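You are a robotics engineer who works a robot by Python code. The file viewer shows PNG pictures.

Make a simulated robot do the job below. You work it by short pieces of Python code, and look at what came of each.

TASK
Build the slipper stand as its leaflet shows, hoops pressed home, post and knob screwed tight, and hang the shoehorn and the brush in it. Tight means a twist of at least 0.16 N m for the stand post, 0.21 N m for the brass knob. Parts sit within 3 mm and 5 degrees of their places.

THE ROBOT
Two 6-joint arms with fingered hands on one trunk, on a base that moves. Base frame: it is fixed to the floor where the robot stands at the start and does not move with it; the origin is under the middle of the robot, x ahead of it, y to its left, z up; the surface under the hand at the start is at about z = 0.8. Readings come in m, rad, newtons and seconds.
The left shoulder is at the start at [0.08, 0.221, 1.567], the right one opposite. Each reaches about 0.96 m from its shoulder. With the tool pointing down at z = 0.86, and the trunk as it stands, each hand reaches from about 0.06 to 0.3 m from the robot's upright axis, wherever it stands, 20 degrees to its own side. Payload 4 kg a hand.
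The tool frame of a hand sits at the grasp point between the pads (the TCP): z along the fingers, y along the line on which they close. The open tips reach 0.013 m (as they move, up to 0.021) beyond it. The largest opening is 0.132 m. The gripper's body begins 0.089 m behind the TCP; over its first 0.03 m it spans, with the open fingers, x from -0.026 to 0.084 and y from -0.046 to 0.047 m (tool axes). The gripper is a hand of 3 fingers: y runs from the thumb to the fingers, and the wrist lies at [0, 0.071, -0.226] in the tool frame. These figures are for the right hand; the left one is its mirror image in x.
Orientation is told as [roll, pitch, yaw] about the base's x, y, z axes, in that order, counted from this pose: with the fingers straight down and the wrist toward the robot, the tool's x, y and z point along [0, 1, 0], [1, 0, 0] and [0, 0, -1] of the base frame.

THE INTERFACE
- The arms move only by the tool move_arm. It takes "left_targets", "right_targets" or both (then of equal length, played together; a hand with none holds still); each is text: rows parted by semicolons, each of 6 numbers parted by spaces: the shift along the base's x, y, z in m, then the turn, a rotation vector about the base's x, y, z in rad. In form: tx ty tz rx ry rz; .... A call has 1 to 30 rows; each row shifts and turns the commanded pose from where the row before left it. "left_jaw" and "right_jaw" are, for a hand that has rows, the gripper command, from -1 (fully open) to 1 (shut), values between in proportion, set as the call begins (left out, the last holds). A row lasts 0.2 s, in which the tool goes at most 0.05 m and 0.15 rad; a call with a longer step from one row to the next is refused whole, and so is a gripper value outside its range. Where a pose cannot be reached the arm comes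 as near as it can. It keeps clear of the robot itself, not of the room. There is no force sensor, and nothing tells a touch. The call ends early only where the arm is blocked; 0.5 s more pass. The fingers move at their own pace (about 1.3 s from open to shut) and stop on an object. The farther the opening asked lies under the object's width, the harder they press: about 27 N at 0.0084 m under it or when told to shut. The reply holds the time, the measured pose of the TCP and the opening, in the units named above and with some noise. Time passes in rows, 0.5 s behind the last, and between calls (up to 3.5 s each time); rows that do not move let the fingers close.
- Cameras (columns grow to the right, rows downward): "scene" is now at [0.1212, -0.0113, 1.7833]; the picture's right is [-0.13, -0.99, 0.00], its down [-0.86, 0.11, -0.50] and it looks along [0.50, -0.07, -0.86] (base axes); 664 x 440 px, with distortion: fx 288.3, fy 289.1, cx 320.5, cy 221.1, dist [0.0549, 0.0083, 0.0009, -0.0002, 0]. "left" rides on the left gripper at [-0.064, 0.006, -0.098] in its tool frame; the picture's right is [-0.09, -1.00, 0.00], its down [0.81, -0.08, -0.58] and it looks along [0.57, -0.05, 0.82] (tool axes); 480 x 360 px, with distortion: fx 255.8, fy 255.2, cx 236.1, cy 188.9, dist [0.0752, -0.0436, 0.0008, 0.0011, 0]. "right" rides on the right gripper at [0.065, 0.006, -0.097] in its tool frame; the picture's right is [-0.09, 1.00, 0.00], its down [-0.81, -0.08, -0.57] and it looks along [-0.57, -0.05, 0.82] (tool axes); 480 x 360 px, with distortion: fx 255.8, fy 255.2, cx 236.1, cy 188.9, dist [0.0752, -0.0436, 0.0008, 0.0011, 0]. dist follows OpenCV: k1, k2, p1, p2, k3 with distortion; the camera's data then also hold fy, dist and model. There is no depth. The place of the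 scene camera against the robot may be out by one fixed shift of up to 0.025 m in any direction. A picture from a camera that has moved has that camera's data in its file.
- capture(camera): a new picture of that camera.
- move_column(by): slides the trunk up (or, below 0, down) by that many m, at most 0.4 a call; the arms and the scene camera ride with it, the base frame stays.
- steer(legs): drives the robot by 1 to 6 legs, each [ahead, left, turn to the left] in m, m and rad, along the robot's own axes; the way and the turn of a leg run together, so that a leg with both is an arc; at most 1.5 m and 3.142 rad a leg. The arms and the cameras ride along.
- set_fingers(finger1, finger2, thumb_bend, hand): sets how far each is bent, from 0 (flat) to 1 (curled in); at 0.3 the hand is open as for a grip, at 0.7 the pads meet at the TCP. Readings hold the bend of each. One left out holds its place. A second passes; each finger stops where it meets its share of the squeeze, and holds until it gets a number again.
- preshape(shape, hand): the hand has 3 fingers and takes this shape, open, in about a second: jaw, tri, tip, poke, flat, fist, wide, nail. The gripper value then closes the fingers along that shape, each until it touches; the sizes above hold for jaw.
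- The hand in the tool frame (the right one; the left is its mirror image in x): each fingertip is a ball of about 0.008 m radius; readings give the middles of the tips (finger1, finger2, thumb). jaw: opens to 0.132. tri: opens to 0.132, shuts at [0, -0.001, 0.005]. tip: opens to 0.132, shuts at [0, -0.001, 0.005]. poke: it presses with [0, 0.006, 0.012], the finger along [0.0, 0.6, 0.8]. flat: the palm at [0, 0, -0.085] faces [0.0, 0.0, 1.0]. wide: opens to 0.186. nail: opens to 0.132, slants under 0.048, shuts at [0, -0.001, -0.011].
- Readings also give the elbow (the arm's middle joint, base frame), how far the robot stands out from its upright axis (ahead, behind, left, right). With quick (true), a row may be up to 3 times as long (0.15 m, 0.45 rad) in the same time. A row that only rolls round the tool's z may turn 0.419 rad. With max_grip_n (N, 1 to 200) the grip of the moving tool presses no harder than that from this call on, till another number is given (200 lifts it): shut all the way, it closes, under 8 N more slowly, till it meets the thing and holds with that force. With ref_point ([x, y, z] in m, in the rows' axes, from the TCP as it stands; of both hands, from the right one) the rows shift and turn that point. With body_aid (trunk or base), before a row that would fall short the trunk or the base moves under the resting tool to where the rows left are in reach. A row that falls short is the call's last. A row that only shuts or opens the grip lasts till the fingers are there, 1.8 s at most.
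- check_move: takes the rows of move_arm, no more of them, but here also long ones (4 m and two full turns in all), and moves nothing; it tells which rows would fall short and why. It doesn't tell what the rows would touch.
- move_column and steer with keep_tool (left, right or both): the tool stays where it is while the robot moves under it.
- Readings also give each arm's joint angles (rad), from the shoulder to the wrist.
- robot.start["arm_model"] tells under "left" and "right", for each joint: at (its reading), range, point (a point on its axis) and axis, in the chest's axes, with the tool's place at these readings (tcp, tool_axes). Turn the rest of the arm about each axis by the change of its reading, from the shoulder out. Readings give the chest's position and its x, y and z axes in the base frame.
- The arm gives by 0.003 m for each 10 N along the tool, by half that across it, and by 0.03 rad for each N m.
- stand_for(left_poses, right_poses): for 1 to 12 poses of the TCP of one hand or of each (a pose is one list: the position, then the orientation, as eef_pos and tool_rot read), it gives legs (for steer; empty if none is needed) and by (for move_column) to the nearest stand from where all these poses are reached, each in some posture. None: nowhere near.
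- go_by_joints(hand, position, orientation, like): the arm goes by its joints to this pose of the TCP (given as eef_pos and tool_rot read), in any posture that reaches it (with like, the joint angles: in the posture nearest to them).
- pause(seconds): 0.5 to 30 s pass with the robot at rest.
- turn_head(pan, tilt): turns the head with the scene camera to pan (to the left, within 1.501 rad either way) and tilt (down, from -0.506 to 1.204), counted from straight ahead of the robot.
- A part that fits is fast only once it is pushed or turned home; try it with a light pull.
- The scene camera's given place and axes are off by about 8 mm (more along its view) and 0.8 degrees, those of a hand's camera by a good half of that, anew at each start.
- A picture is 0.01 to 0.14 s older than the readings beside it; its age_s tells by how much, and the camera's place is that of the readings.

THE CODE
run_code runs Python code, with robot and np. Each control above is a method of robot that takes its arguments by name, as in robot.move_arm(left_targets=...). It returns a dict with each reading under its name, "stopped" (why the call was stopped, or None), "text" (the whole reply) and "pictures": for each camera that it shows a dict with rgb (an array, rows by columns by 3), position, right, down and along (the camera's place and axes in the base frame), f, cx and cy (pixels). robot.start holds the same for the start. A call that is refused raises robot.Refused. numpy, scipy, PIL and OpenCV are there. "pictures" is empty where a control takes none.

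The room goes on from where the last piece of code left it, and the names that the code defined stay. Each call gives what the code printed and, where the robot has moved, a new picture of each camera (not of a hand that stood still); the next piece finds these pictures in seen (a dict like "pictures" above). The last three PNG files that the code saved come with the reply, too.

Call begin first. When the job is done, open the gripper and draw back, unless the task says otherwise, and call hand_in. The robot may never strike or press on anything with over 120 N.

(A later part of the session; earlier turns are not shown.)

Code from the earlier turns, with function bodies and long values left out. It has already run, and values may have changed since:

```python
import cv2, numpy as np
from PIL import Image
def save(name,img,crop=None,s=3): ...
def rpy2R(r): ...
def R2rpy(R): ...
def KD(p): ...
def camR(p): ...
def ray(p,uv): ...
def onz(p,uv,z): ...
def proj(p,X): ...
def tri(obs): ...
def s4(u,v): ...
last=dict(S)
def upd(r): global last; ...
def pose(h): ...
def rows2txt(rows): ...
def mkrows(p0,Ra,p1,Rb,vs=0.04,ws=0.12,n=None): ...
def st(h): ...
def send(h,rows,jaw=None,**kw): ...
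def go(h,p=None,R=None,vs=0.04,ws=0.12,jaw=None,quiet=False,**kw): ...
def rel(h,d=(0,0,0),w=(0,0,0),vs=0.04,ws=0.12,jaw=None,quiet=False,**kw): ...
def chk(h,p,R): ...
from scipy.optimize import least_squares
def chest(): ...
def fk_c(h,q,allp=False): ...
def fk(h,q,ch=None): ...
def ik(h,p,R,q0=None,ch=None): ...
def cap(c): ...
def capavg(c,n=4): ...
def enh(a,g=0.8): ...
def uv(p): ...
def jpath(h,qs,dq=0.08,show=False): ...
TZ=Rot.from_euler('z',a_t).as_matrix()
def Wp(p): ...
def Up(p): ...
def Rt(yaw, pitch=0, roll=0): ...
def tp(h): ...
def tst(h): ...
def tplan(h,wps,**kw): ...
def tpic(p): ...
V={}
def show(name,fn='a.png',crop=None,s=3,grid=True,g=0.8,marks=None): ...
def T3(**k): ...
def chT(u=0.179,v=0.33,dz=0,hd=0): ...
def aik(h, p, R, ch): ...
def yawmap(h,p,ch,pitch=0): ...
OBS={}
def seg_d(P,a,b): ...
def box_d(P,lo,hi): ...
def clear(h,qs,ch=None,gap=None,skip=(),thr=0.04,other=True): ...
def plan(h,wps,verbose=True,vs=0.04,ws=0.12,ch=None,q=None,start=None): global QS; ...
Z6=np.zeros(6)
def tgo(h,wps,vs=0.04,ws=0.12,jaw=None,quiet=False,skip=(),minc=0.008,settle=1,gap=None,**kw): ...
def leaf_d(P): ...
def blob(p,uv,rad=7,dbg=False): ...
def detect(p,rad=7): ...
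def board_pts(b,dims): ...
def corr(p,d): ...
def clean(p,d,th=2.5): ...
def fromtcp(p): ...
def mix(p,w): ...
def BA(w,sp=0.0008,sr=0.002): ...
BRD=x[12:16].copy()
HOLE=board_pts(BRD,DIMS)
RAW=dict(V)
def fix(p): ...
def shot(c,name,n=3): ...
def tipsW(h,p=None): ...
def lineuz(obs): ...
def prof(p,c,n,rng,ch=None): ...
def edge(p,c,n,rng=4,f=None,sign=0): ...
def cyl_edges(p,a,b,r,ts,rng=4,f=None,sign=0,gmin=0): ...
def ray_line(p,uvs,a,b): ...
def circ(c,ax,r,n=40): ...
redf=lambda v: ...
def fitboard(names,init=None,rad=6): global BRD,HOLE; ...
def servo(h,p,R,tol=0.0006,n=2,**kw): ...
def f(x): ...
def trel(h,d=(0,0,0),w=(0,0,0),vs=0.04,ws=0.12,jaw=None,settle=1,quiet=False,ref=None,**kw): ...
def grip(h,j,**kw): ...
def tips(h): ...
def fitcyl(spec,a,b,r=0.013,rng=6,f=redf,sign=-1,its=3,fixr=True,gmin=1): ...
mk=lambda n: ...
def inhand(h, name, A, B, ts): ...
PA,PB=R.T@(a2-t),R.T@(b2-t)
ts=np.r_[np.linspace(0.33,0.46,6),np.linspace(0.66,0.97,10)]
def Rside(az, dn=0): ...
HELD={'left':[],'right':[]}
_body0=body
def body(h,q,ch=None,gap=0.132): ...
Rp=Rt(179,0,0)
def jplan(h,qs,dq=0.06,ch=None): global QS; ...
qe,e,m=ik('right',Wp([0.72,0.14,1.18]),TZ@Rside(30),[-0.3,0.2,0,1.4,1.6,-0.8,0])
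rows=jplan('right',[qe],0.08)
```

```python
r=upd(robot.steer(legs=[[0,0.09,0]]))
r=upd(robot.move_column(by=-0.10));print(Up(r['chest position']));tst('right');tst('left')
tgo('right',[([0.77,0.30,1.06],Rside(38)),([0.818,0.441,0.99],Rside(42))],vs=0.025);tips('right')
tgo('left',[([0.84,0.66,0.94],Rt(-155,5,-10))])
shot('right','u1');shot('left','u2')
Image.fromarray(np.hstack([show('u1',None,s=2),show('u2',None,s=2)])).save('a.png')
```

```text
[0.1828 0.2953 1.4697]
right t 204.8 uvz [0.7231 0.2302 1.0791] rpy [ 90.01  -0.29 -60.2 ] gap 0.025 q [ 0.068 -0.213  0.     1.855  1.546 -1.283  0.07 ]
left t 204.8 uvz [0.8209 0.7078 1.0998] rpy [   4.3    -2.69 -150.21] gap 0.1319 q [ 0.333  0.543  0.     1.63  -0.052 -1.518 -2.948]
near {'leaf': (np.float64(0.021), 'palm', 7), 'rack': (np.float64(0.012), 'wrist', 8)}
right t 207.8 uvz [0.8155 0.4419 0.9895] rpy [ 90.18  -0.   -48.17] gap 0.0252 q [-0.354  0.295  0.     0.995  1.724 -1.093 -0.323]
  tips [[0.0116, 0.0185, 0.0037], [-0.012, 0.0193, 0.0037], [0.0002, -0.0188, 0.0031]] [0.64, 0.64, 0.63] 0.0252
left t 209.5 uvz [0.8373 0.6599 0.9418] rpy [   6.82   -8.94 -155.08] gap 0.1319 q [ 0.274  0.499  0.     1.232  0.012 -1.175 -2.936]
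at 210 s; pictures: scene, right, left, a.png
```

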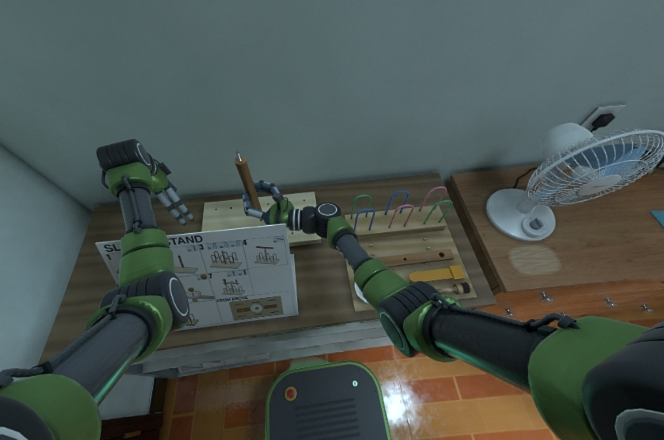

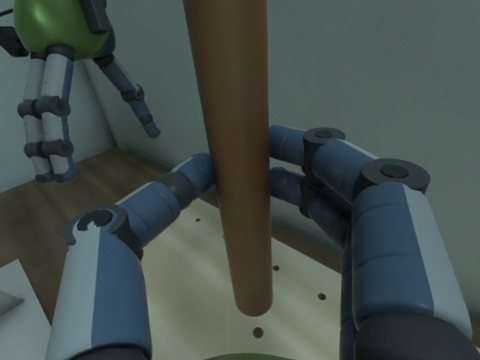

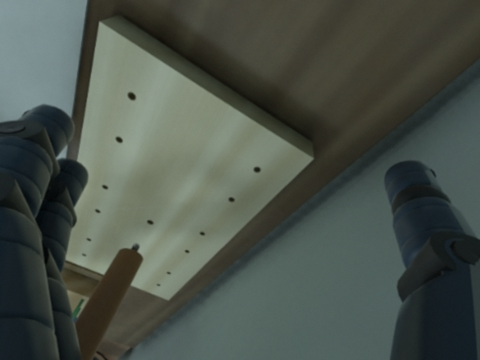

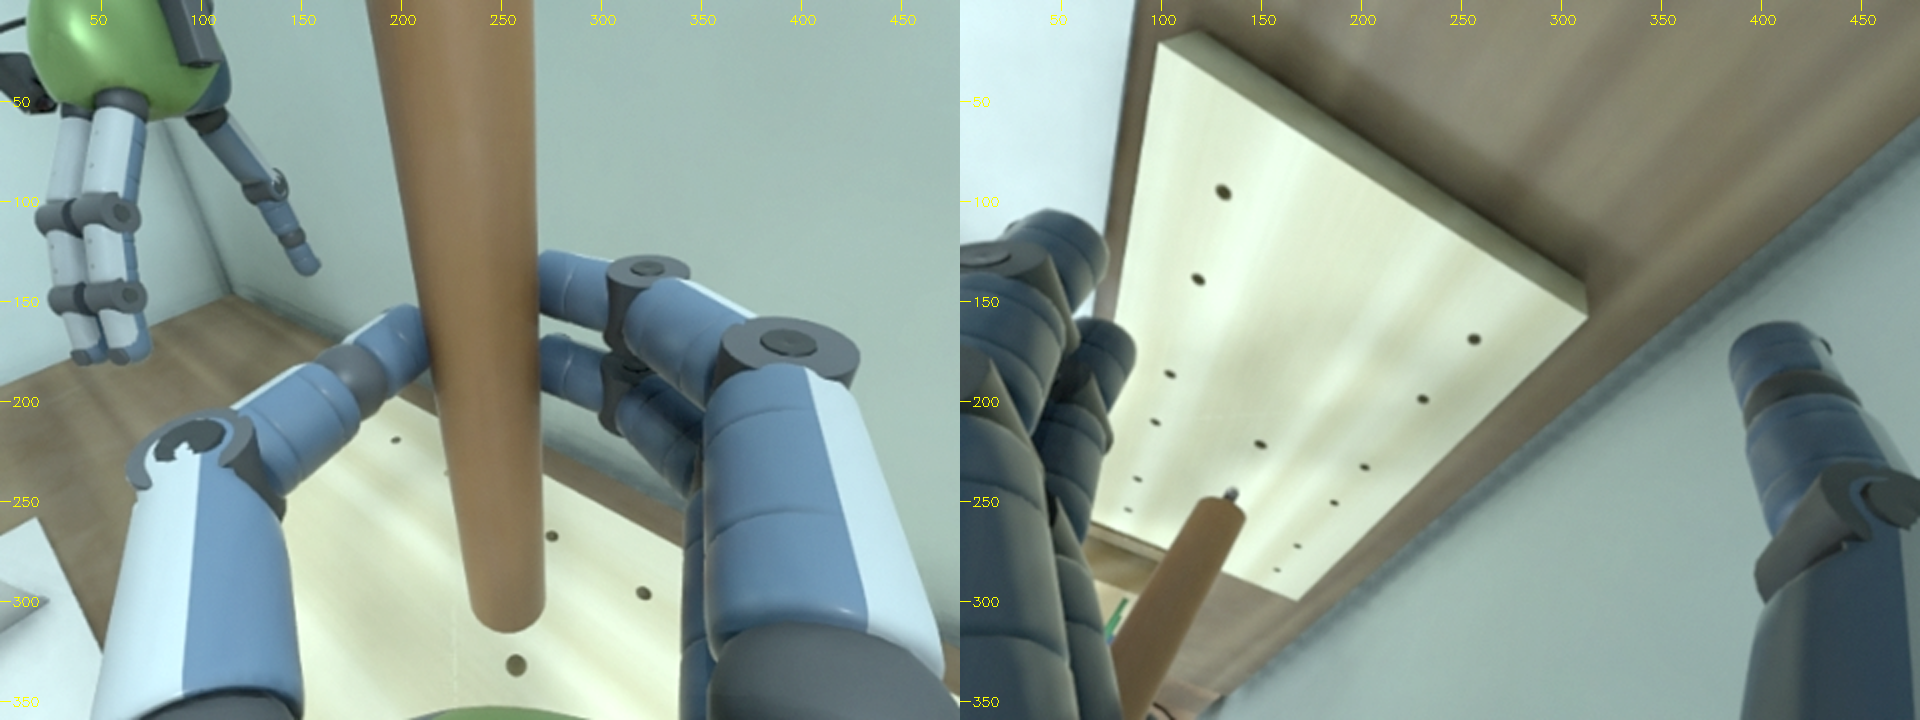

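```python
def refine(n,rad=5,sp=0.0008,sr=0.002,use=None,quiet=False):
    p=fix(RAW[n]);D=detect(p,rad)
    if use is not None: D={k:v for k,v in D.items() if k in use}
    if not D: print('no holes',n);V[n]=p;return p
    f=lambda d:np.r_[(proj(corr(p,d),[HOLE[k] for k in D])-np.array(list(D.values()))).ravel()/0.15,d[:3]/sp,d[3:]/sr]
    s=least_squares(f,np.zeros(6),x_scale=0.001,loss='soft_l1',f_scale=3);q=corr(p,s.x);V[n]=q
    if not quiet: print(n,'holes',len(D),'shift',(camR(p)@s.x[:3]*1000).round(1),(s.x[3:]*1000).round(1),'res',(np.abs(s.fun[:-6]).max()*0.15).round(2))
    return q
def postmeas(tsl=np.linspace(0.55,0.98,12),show_=True):
    shot('right','u1');shot('left','u2');refine('u1');refine('u2')
    t,R=V['u1']['tool']
    a_,b_,E=fitcyl({'u1':ts,'u2':tsl},t+R@PA,t+R@PB)
    ax=(a_-b_)/np.linalg.norm(a_-b_);tip=b_-0.014*ax
    print('axis tilt deg',np.degrees(ax[:2]),'tip-hole mm',(tip-HOLE['C'])*1000)
    if show_:
        mk=lambda n:np.vstack([proj(V[n],circ(b_,ax,0.013,12)),proj(V[n],[tip,HOLE['C']]),np.array(E[n]).reshape(-1,2)])
        c1=proj(V['u1'],tip)[0];c2=proj(V['u2'],tip)[0]
        Image.fromarray(np.hstack([show('u1',None,(int(c1[0])-50,260,int(c1[0])+50,360),8,marks=mk('u1')),show('u2',None,(int(c2[0])-50,int(c2[1])-40,int(c2[0])+50,int(c2[1])+60),8,marks=mk('u2'))])).save('a.png')
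    return a_,b_,ax,tip
tgo('left',[([0.83,0.60,0.90],Rt(-162,5,-15))])
a_,b_,ax,tip=postmeas()
```

```text
near {'leaf': (np.float64(0.026), 'fore', 1)}
left t 210.8 uvz [0.8317 0.5989 0.8979] rpy [  12.83   -9.4  -162.36] gap 0.1319 q [ 0.222  0.438  0.     1.197  0.145 -1.079 -2.995]
u1 holes 2 shift [ 1.2 -0.5  0.4] [ 1.1  1.8 -1. ] res 0.03
u2 holes 13 shift [-0.1  0.5  1.1] [-1.9 -0.5  1. ] res 0.15
cyl [0.8119 0.4356 1.1204] [0.8179 0.4423 0.8804] r 0.0130 res 0.09 {'u1': 32, 'u2': 14}
axis tilt deg [-1.4247 -1.5904] tip-hole mm [ 0.3548  1.4464 34.7881]
at 211 s; pictures: scene, left, a.png
```

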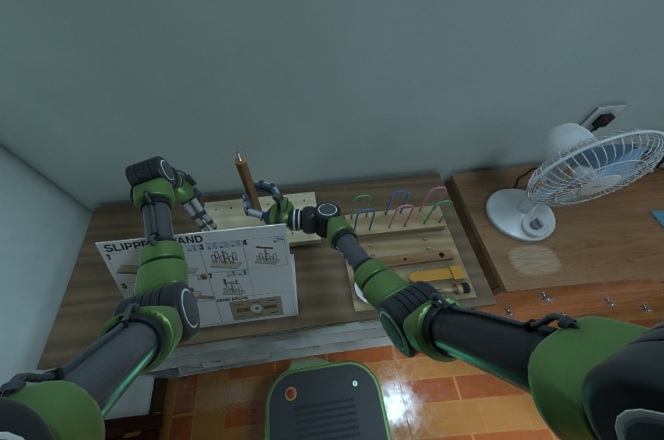

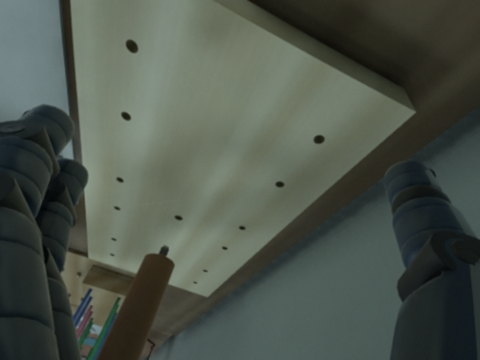

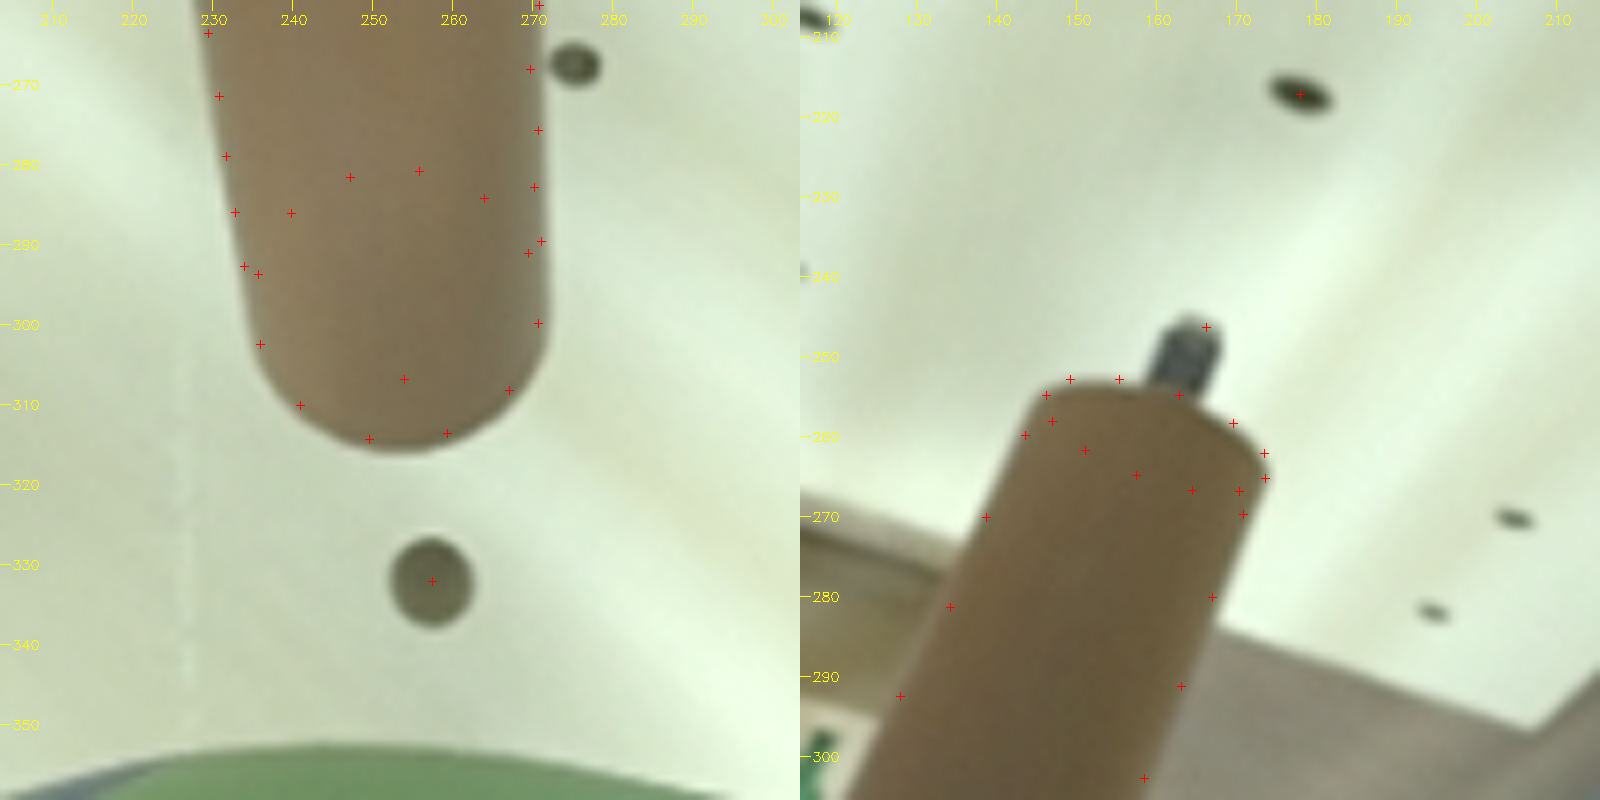

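```python
lum=lambda v:v@np.array([0.3,0.55,0.15])
def postmeas(tsl=np.linspace(0.62,0.98,14),show_=True,new=True):
    if new: shot('right','u1');shot('left','u2')
    refine('u1');refine('u2')
    t,R=V['u1']['tool']
    a_,b_,E=fitcyl({'u1':np.r_[np.linspace(0.28,0.46,10),np.linspace(0.74,0.98,10)],'u2':tsl},t+R@PA,t+R@PB,f=lum,sign=1,gmin=3,fixr=False)
    ax=(a_-b_)/np.linalg.norm(a_-b_);tip=b_-0.014*ax
    print('axis tilt deg',np.degrees(ax[:2]),'tip-hole mm',(tip-HOLE['C'])*1000)
    if show_:
        mk=lambda n:np.vstack([proj(V[n],circ(b_,ax,0.013,12)),proj(V[n],[tip,HOLE['C']]),np.array(E[n]).reshape(-1,2)])
        c1=proj(V['u1'],tip)[0];c2=proj(V['u2'],tip)[0]
        Image.fromarray(np.hstack([show('u1',None,(int(c1[0])-50,260,int(c1[0])+50,360),8,marks=mk('u1')),show('u2',None,(int(c2[0])-50,int(c2[1])-40,int(c2[0])+50,int(c2[1])+60),8,marks=mk('u2'))])).save('a.png')
    return a_,b_,ax,tip
a_,b_,ax,tip=postmeas(new=False)
w=np.cross(ax,[0,0,1]);d=HOLE['C']+[0,0,0.010]-tip
trel('right',d,w,vs=0.008,ref=tip-tp('right')[0],settle=2)
a_,b_,ax,tip=postmeas(np.linspace(0.55,0.98,14))
```

```text
u1 holes 2 shift [ 1.2 -0.5  0.4] [ 1.1  1.8 -1. ] res 0.03
u2 holes 13 shift [-0.1  0.5  1.1] [-1.9 -0.5  1. ] res 0.15
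cyl [0.8149 0.4388 1.1204] [0.8175 0.4419 0.8804] r 0.0137 res 0.07 {'u1': 40, 'u2': 21}
axis tilt deg [-0.6298 -0.7303] tip-hole mm [-0.1605  0.8131 34.7708]
right t 212.0 uvz [0.8186 0.442  0.9648] rpy [ 88.98  -0.17 -48.06] gap 0.0252 q [-0.353  0.337  0.     0.869  1.745 -1.103 -0.396]
u1 holes 1 shift [ 0.3 -1.  -0. ] [-0.5  1.4 -0.3] res 0.03
u2 holes 13 shift [-0.1  0.5  1.1] [-1.7 -1.   0.2] res 0.19
cyl [0.8187 0.4407 1.0968] [0.8184 0.44   0.8567] r 0.0137 res 0.08 {'u1': 40, 'u2': 24}
axis tilt deg [0.0648 0.1704] tip-hole mm [ 0.5172 -1.3152 11.0664]
at 212 s; pictures: scene, right, a.png
```

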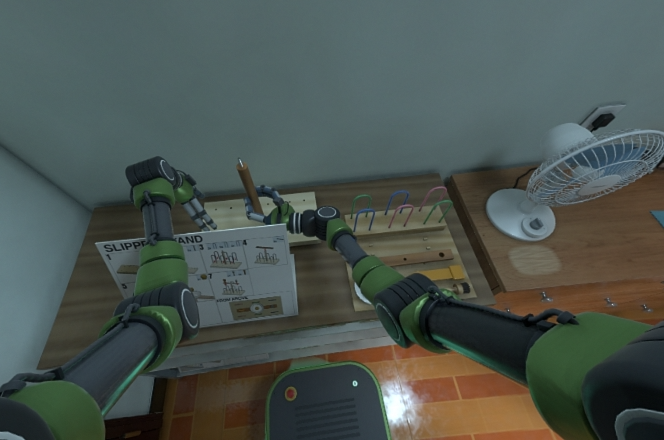

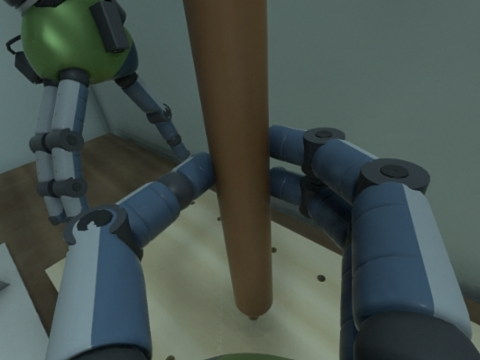

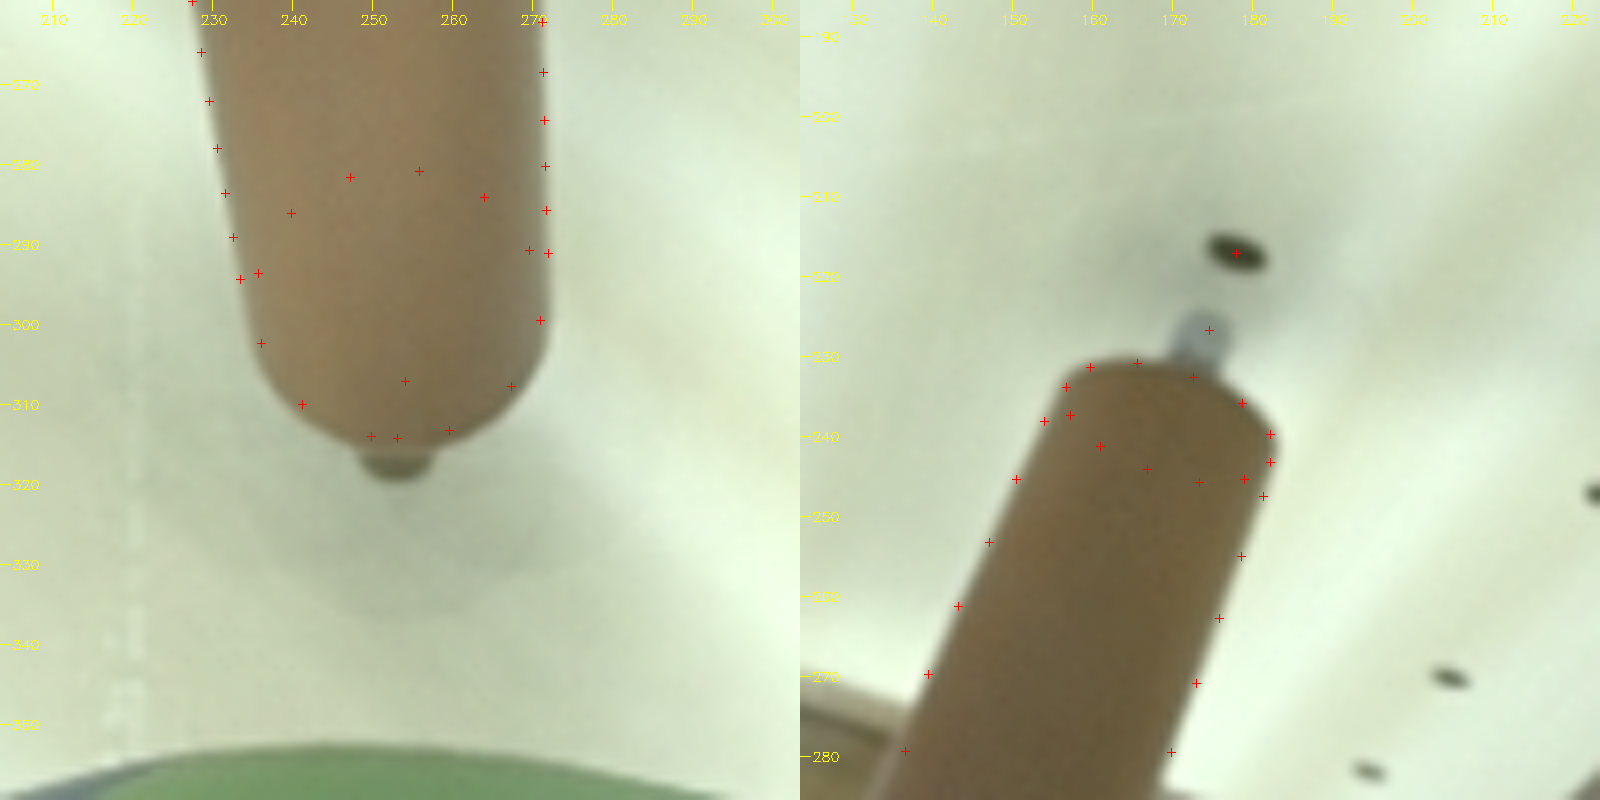

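```python
trel('right',(-0.0004,0.0012,-0.008),vs=0.004,settle=2)
a_,b_,ax,tip=postmeas(np.linspace(0.55,0.98,14))
```

```text
right t 213.3 uvz [0.8179 0.4433 0.9562] rpy [ 88.98  -0.17 -48.06] gap 0.0252 q [-0.358  0.356  0.     0.813  1.766 -1.105 -0.438]
u1 holes 1 shift [ 0.8 -0.7  0.4] [ 0.6  1.4 -0.6] res 0.03
u2 holes 12 shift [-0.2  0.4  1.1] [-1.8 -0.4  0.8] res 0.19
cyl [0.819  0.4432 1.0875] [0.8179 0.4418 0.8474] r 0.0137 res 0.08 {'u1': 40, 'u2': 27}
axis tilt deg [0.2496 0.3348] tip-hole mm [-0.0049  0.4765  1.7896]
at 213 s; pictures: scene, right, a.png
```

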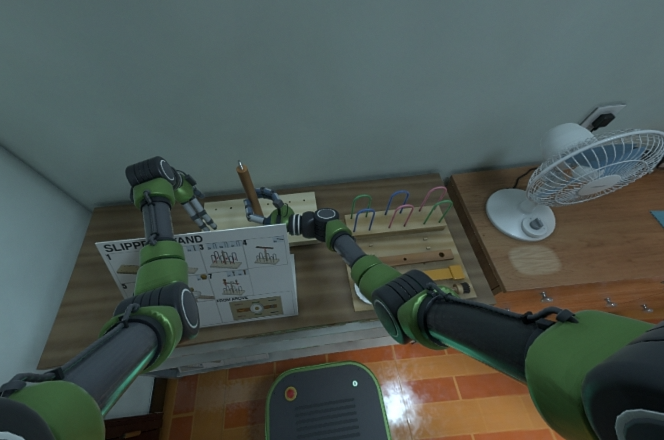

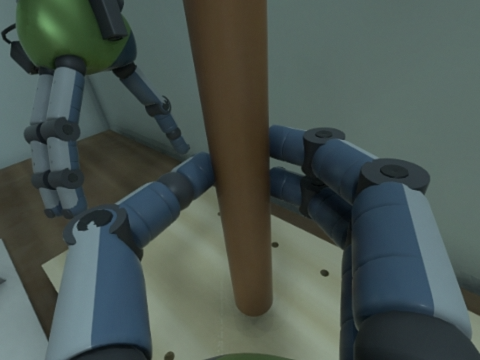

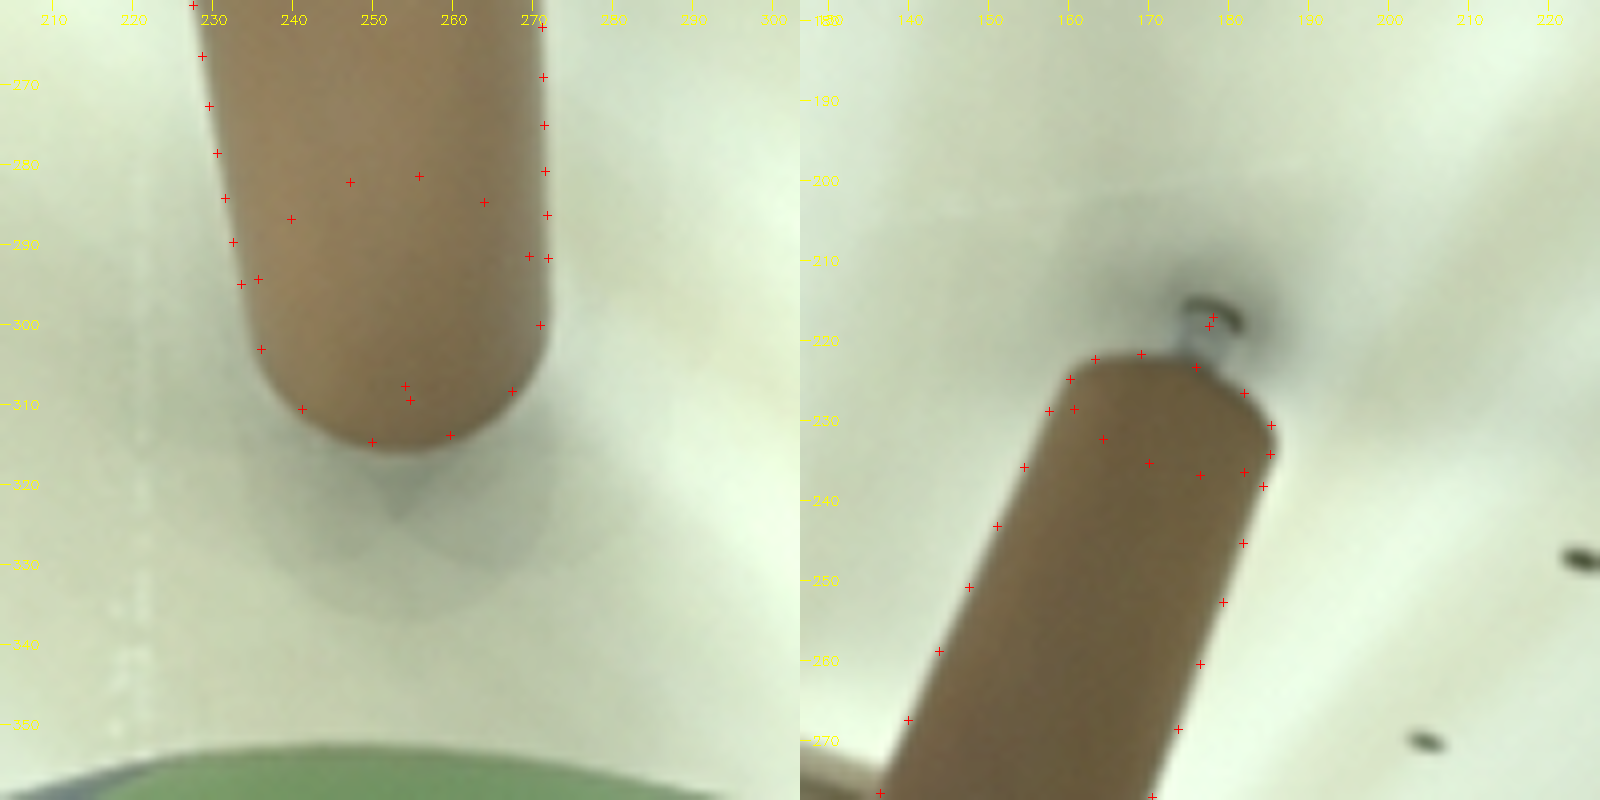

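```python
def rimz(n,c,z0,r=0.0135,angs=(-55,-45,-35,35,45,55),rng=4):
    p=V[n];v=p['position'][:2]-c[:2];a0=np.arctan2(v[1],v[0]);zs=[]
    for a in angs:
        e=np.array([np.cos(a0+np.radians(a)),np.sin(a0+np.radians(a)),0])*r;X=np.array([c[0],c[1],z0])+e
        c0=proj(p,X)[0];dn=proj(p,X-[0,0,0.001])[0]-c0;k=np.linalg.norm(dn)
        r_=edge(p,c0,dn/k,rng,lum,1)
        if r_ is not None: zs.append(z0-0.001*((r_[0]-c0)@dn)/k**2)
    return np.median(zs),np.std(zs)
zr=rimz('u2',HOLE['C'],0.8474);print(zr)
ims=[]
for i in range(4):
    trel('right',(0,-0.0001,-0.002),vs=0.002,settle=2)
    shot('left','u2');refine('u2',quiet=True);zr=rimz('u2',HOLE['C'],zr[0]-0.001);print('shoulder above board mm',(zr[0]-BRD[2])*1000,zr[1]*1000)
    ims.append(show('u2',None,(150,190,210,250),7))
Image.fromarray(np.hstack(ims)).save('b.png');tips('right')
a_,b_,ax,tip=postmeas(np.linspace(0.55,0.98,14))
```

```text
(np.float64(0.8474778225129926), np.float64(0.00010821914763823703))
right t 214.1 uvz [0.8177 0.4444 0.9546] rpy [ 88.98  -0.17 -48.06] gap 0.0252 q [-0.356  0.361  0.     0.798  1.77  -1.108 -0.449]
shoulder above board mm 14.038480097810503 0.3399512375769439
right t 215.0 uvz [0.8185 0.4433 0.9528] rpy [ 88.98  -0.17 -48.06] gap 0.0252 q [-0.356  0.367  0.     0.784  1.775 -1.11  -0.459]
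shoulder above board mm 11.945589538117973 0.4284012863787423
right t 215.9 uvz [0.8194 0.4436 0.9507] rpy [ 88.98  -0.17 -48.06] gap 0.0252 q [-0.356  0.372  0.     0.768  1.78  -1.112 -0.469]
shoulder above board mm 10.098302943128079 0.6090763759528742
right t 217.0 uvz [0.8184 0.4437 0.9487] rpy [ 88.98  -0.17 -48.06] gap 0.0252 q [-0.356  0.37   0.     0.771  1.778 -1.112 -0.468]
shoulder above board mm 8.16725629285786 0.3234469957153645
  tips [[0.0116, 0.0185, 0.0037], [-0.012, 0.0193, 0.0037], [0.0002, -0.0188, 0.0031]] [0.64, 0.64, 0.63] 0.0252
u1 holes 1 shift [ 0.3 -1.  -0. ] [-0.5  1.4 -0.3] res 0.03
u2 holes 12 shift [-0.2  0.4  1.1] [-1.7 -0.9  0.3] res 0.19
cyl [0.8186 0.4422 1.0799] [0.8182 0.4413 0.8398] r 0.0137 res 0.08 {'u1': 40, 'u2': 28}
axis tilt deg [0.0816 0.2026] tip-hole mm [ 0.3665  0.0039 -5.7961]
at 217 s; pictures: scene, right, b.png, a.png
```

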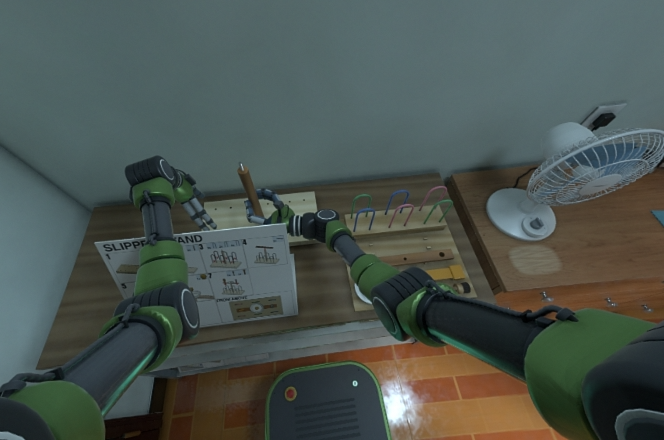

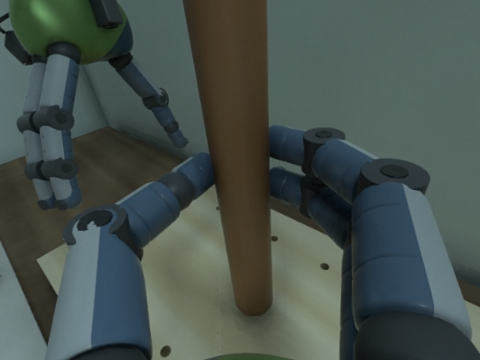

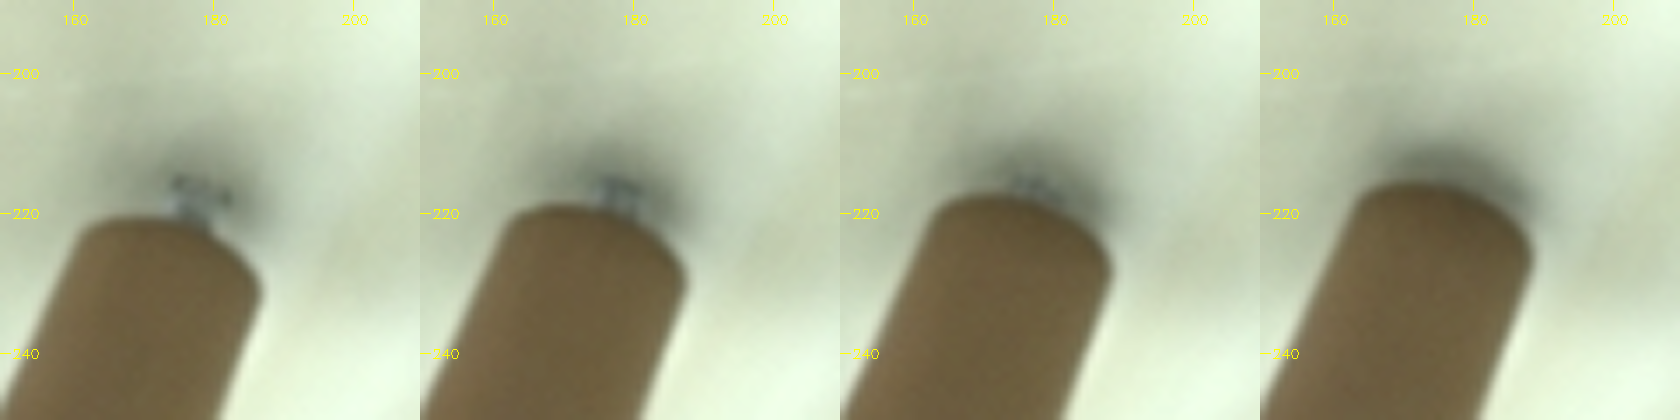

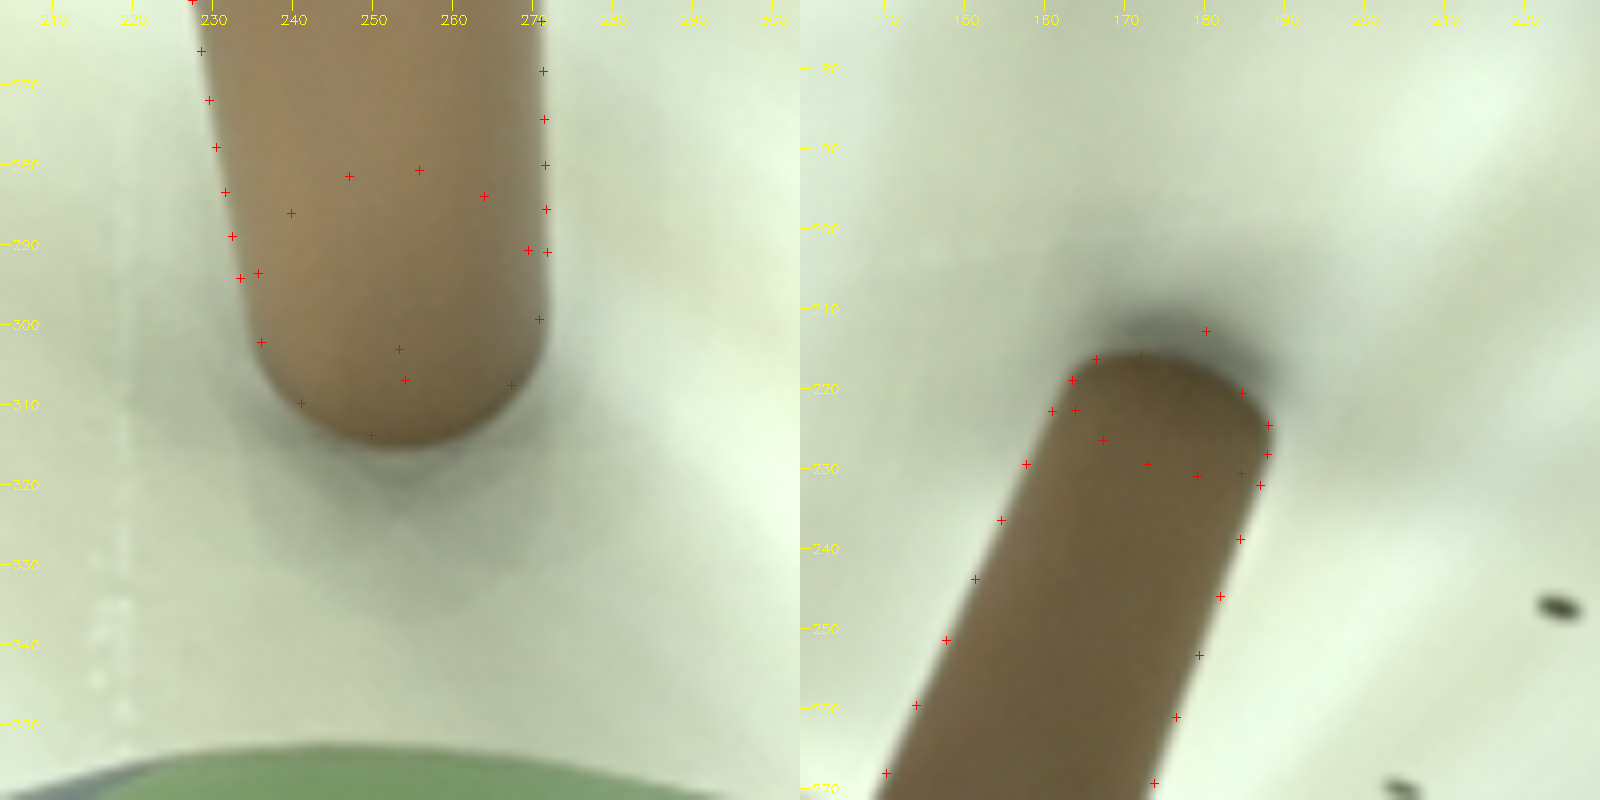

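```python
ims=[]
for i in range(5):
    z0=zr[0]
    trel('right',(0,0,-0.0015),vs=0.002,settle=2)
    shot('left','u2');refine('u2',quiet=True);zr=rimz('u2',HOLE['C'],zr[0]-0.001);print('shoulder above board mm',(zr[0]-BRD[2])*1000,zr[1]*1000)
    ims.append(show('u2',None,(150,190,210,250),6))
    if z0-zr[0]<0.0006: break
Image.fromarray(np.hstack(ims)).save('b.png');tips('right')
```

```text
right t 217.6 uvz [0.8174 0.4432 0.946 ] rpy [ 88.98  -0.17 -48.06] gap 0.0253 q [-0.356  0.374  0.     0.759  1.782 -1.114 -0.476]
shoulder above board mm 6.056263324117683 0.16858842267322546
right t 218.3 uvz [0.8176 0.4432 0.9459] rpy [ 89.09  -0.29 -48.06] gap 0.0253 q [-0.354  0.379  0.     0.747  1.785 -1.119 -0.485]
shoulder above board mm 5.966238483746444 0.15280998118192066
  tips [[0.0116, 0.0185, 0.0037], [-0.012, 0.0193, 0.0037], [0.0002, -0.0188, 0.0031]] [0.64, 0.64, 0.63] 0.0253
at 218 s; pictures: scene, b.png
```

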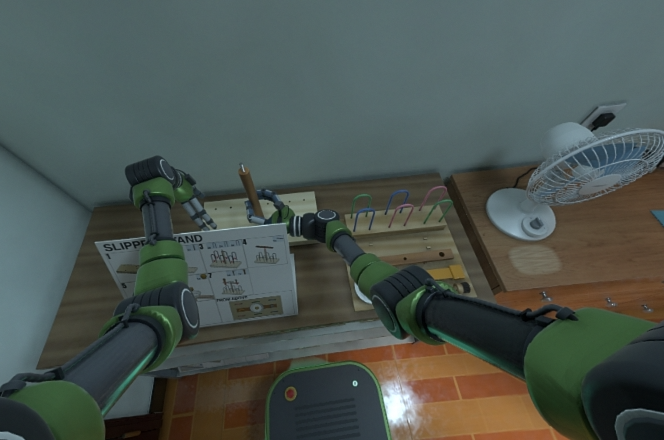

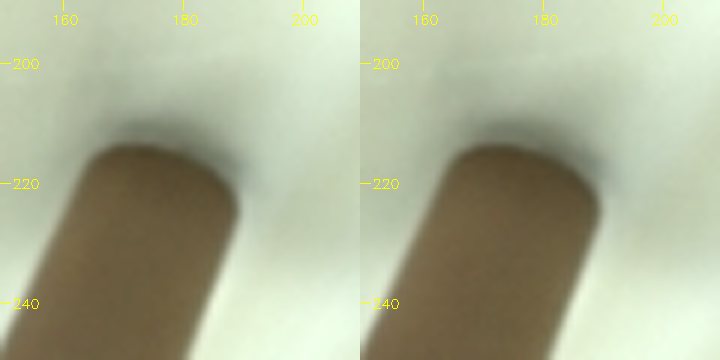

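```python
HELD['right']=[]
C=HOLE['C'].copy()
def onaxis(c,z,yaw,off=0.002):
    R=Rt(yaw);return np.array([c[0],c[1],z])-off*R[:,1],R
for y in(-90,-95,-100,-105,-175,-180,-185):
    q,e,m=aik('left',*onaxis(C,1.067,y),chest());print(y,q,round(e,4),round(m,2),clear('left',[q],gap=0.045,thr=0.05))
OBS['post']=lambda P:seg_d(P,[C[0],C[1],0.83],[C[0],C[1],1.095])-0.0135
tgo('left',[([0.84,0.62,1.0],Rt(-160,0,-5)),([0.83,0.58,1.14],Rt(-150))],jaw=0.2)
tgo('left',[onaxis(C,1.135,-135)])
shot('left','w0');refine('w0');show('w0','a.png',marks=proj(V['w0'],[[C[0],C[1],z] for z in(0.8376,1.0776,1.105)]))
```

```text
-90 [-0.2529  0.6313  0.      1.3377 -0.769  -2.0071 -1.6627] 0.0112 0.0 {}
-95 [-0.2588  0.6176  0.      1.3801 -0.7713 -1.999  -1.7381] 0.0 0.01 {}
-100 [-0.2602  0.6014  0.      1.4085 -0.7628 -1.9537 -1.8084] 0.0 0.05 {}
-105 [-0.2606  0.5854  0.      1.4364 -0.7499 -1.9086 -1.8781] 0.0 0.1 {}
-175 [-0.1695  0.4291  0.      1.6991 -0.1625 -1.4489 -2.9272] 0.0 0.07 {}
-180 [-0.1606  0.426   0.      1.7033 -0.105  -1.4394 -3.002 ] 0.0025 0.0 {}
-185 [-0.1747  0.4222  0.      1.7039 -0.0933 -1.4303 -3.002 ] 0.0253 0.0 {'otherarm': (np.float64(0.045), 'finger', 0)}
left t 220.3 uvz [0.8305 0.5808 1.1411] rpy [   0.29    0.11 -150.04] gap 0.0535 q [ 0.054  0.553  0.     1.752 -0.29  -1.653 -2.798]
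near {'post': (np.float64(0.017), 'finger', 2)}
left t 221.7 uvz [0.8193 0.442  1.1357] rpy [  -0.52    0.   -134.97] gap 0.0533 q [-0.246  0.581  0.     1.677 -0.606 -1.803 -2.402]
w0 holes 5 shift [-0.1  0.2  0.4] [0.4 0.2 0.4] res 0.08
at 222 s; pictures: scene, left, a.png
```

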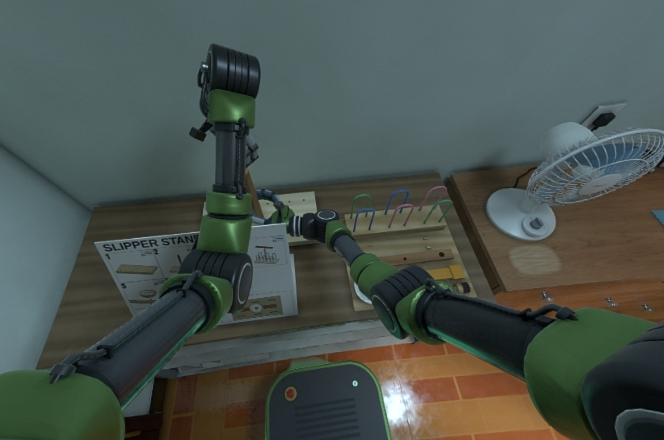

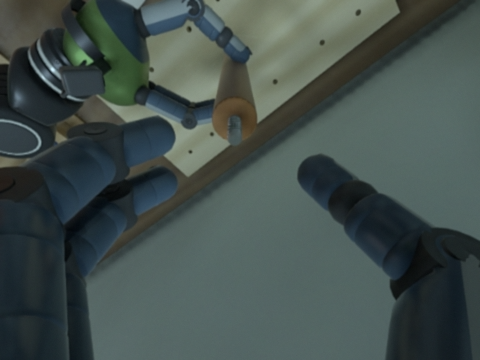

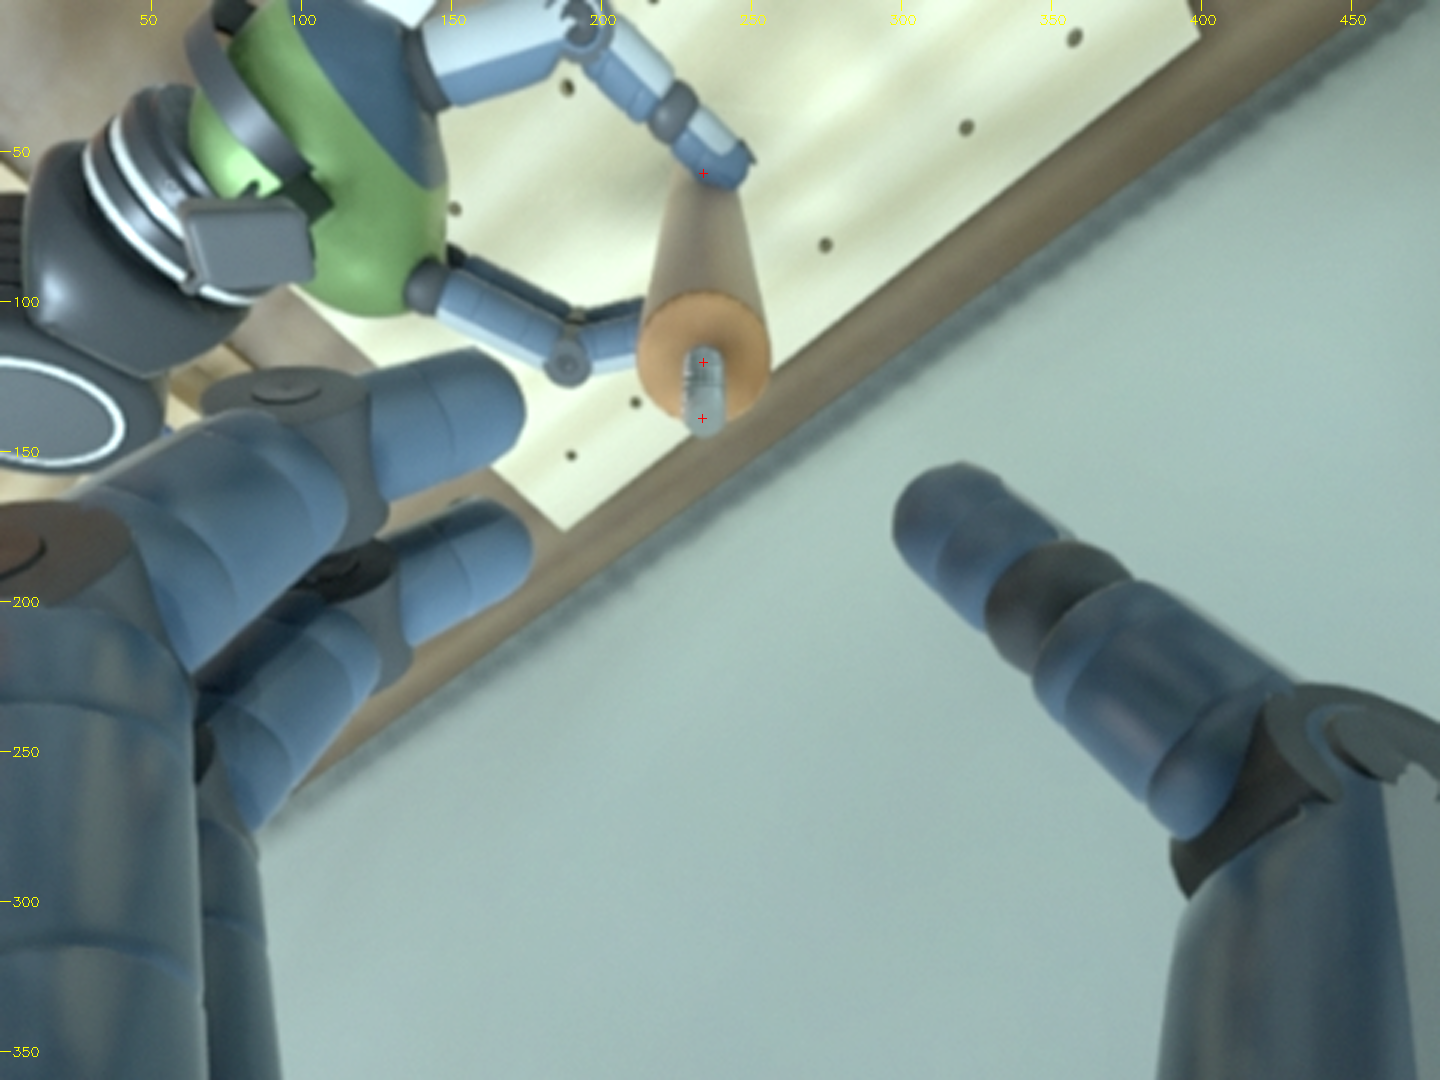

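```python
tgo('left',[onaxis(C,1.10,-125)],skip=('post',),jaw=0.35,vs=0.02)
servo('left',*onaxis(C,1.067,-100),skip=('post',),vs=0.015)
grip('left',1);shot('left','w1');shot('right','w2')
grip('right',0.42)
def twist(h,c,deg,dz=0,step=0.1,settle=1,quiet=False):
    p=tp(h)[0];return trel(h,(0,0,dz),(0,0,np.radians(deg)),ws=step,ref=(c[0]-p[0],c[1]-p[1],0),settle=settle,quiet=quiet)
shot('right','w3');refine('w3',quiet=True);print('shoulder',rimz('w3',C,0.8376,rng=5))
trel('left',(0,0,-0.001))
twist('left',C,-74,-0.0004,settle=2);tips('left')
shot('left','w4');shot('right','w5');refine('w5');print('shoulder',rimz('w5',C,0.8376,rng=5))
Image.fromarray(np.vstack([np.hstack([show('w1',None,s=2),show('w4',None,s=2)]),np.hstack([show('w3',None,s=2),show('w5',None,s=2)])])).save('a.png')
```

```text
left t 222.6 uvz [0.8187 0.4436 1.0992] rpy [   0.11   -0.   -125.35] gap 0.0418 q [-0.251  0.55   0.     1.611 -0.665 -1.805 -2.217]
left t 225.3 uvz [0.817  0.4427 1.0678] rpy [   0.     -0.34 -100.25] gap 0.0418 q [-0.258  0.588  0.     1.443 -0.763 -1.965 -1.824]
left t 227.2 uvz [0.8171 0.4428 1.0674] rpy [   0.11   -0.34 -100.25] gap 0.0208 q [-0.258  0.588  0.     1.445 -0.763 -1.965 -1.824]
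  tips [[-0.0119, 0.0163, 0.005], [0.0122, 0.0173, 0.0051], [-0.0004, -0.0184, 0.0028]]
right t 228.8 uvz [0.819  0.4429 0.9467] rpy [ 88.92  -0.17 -47.94] gap 0.0381 q [-0.354  0.379  0.     0.745  1.785 -1.117 -0.485]
  tips [[0.0111, 0.0262, 0.0053], [-0.0124, 0.0278, 0.0052], [-0.0005, -0.0272, 0.0033]]
shoulder (np.float64(0.8370770530023812), np.float64(0.001018705290470149))
left t 229.3 uvz [0.8174 0.4428 1.0665] rpy [   0.11   -0.34 -100.25] gap 0.0207 q [-0.26   0.586  0.     1.447 -0.763 -1.965 -1.822]
left t 232.4 uvz [0.8201 0.443  1.0665] rpy [  -0.11    0.   -174.17] gap 0.0207 q [-0.171  0.421  0.     1.724 -0.175 -1.463 -2.916]
  tips [[-0.0119, 0.0163, 0.005], [0.0122, 0.0173, 0.0051], [-0.0004, -0.0184, 0.0028]] [0.65, 0.65, 0.64] 0.0207
w5 holes 2 shift [ 0.2 -0.7 -0.3] [-0.5  1.2  0.3] res 0.03
shoulder (np.float64(0.8370083778831133), np.float64(0.0010895077929095485))
at 232 s; pictures: scene, right, left, a.png
```

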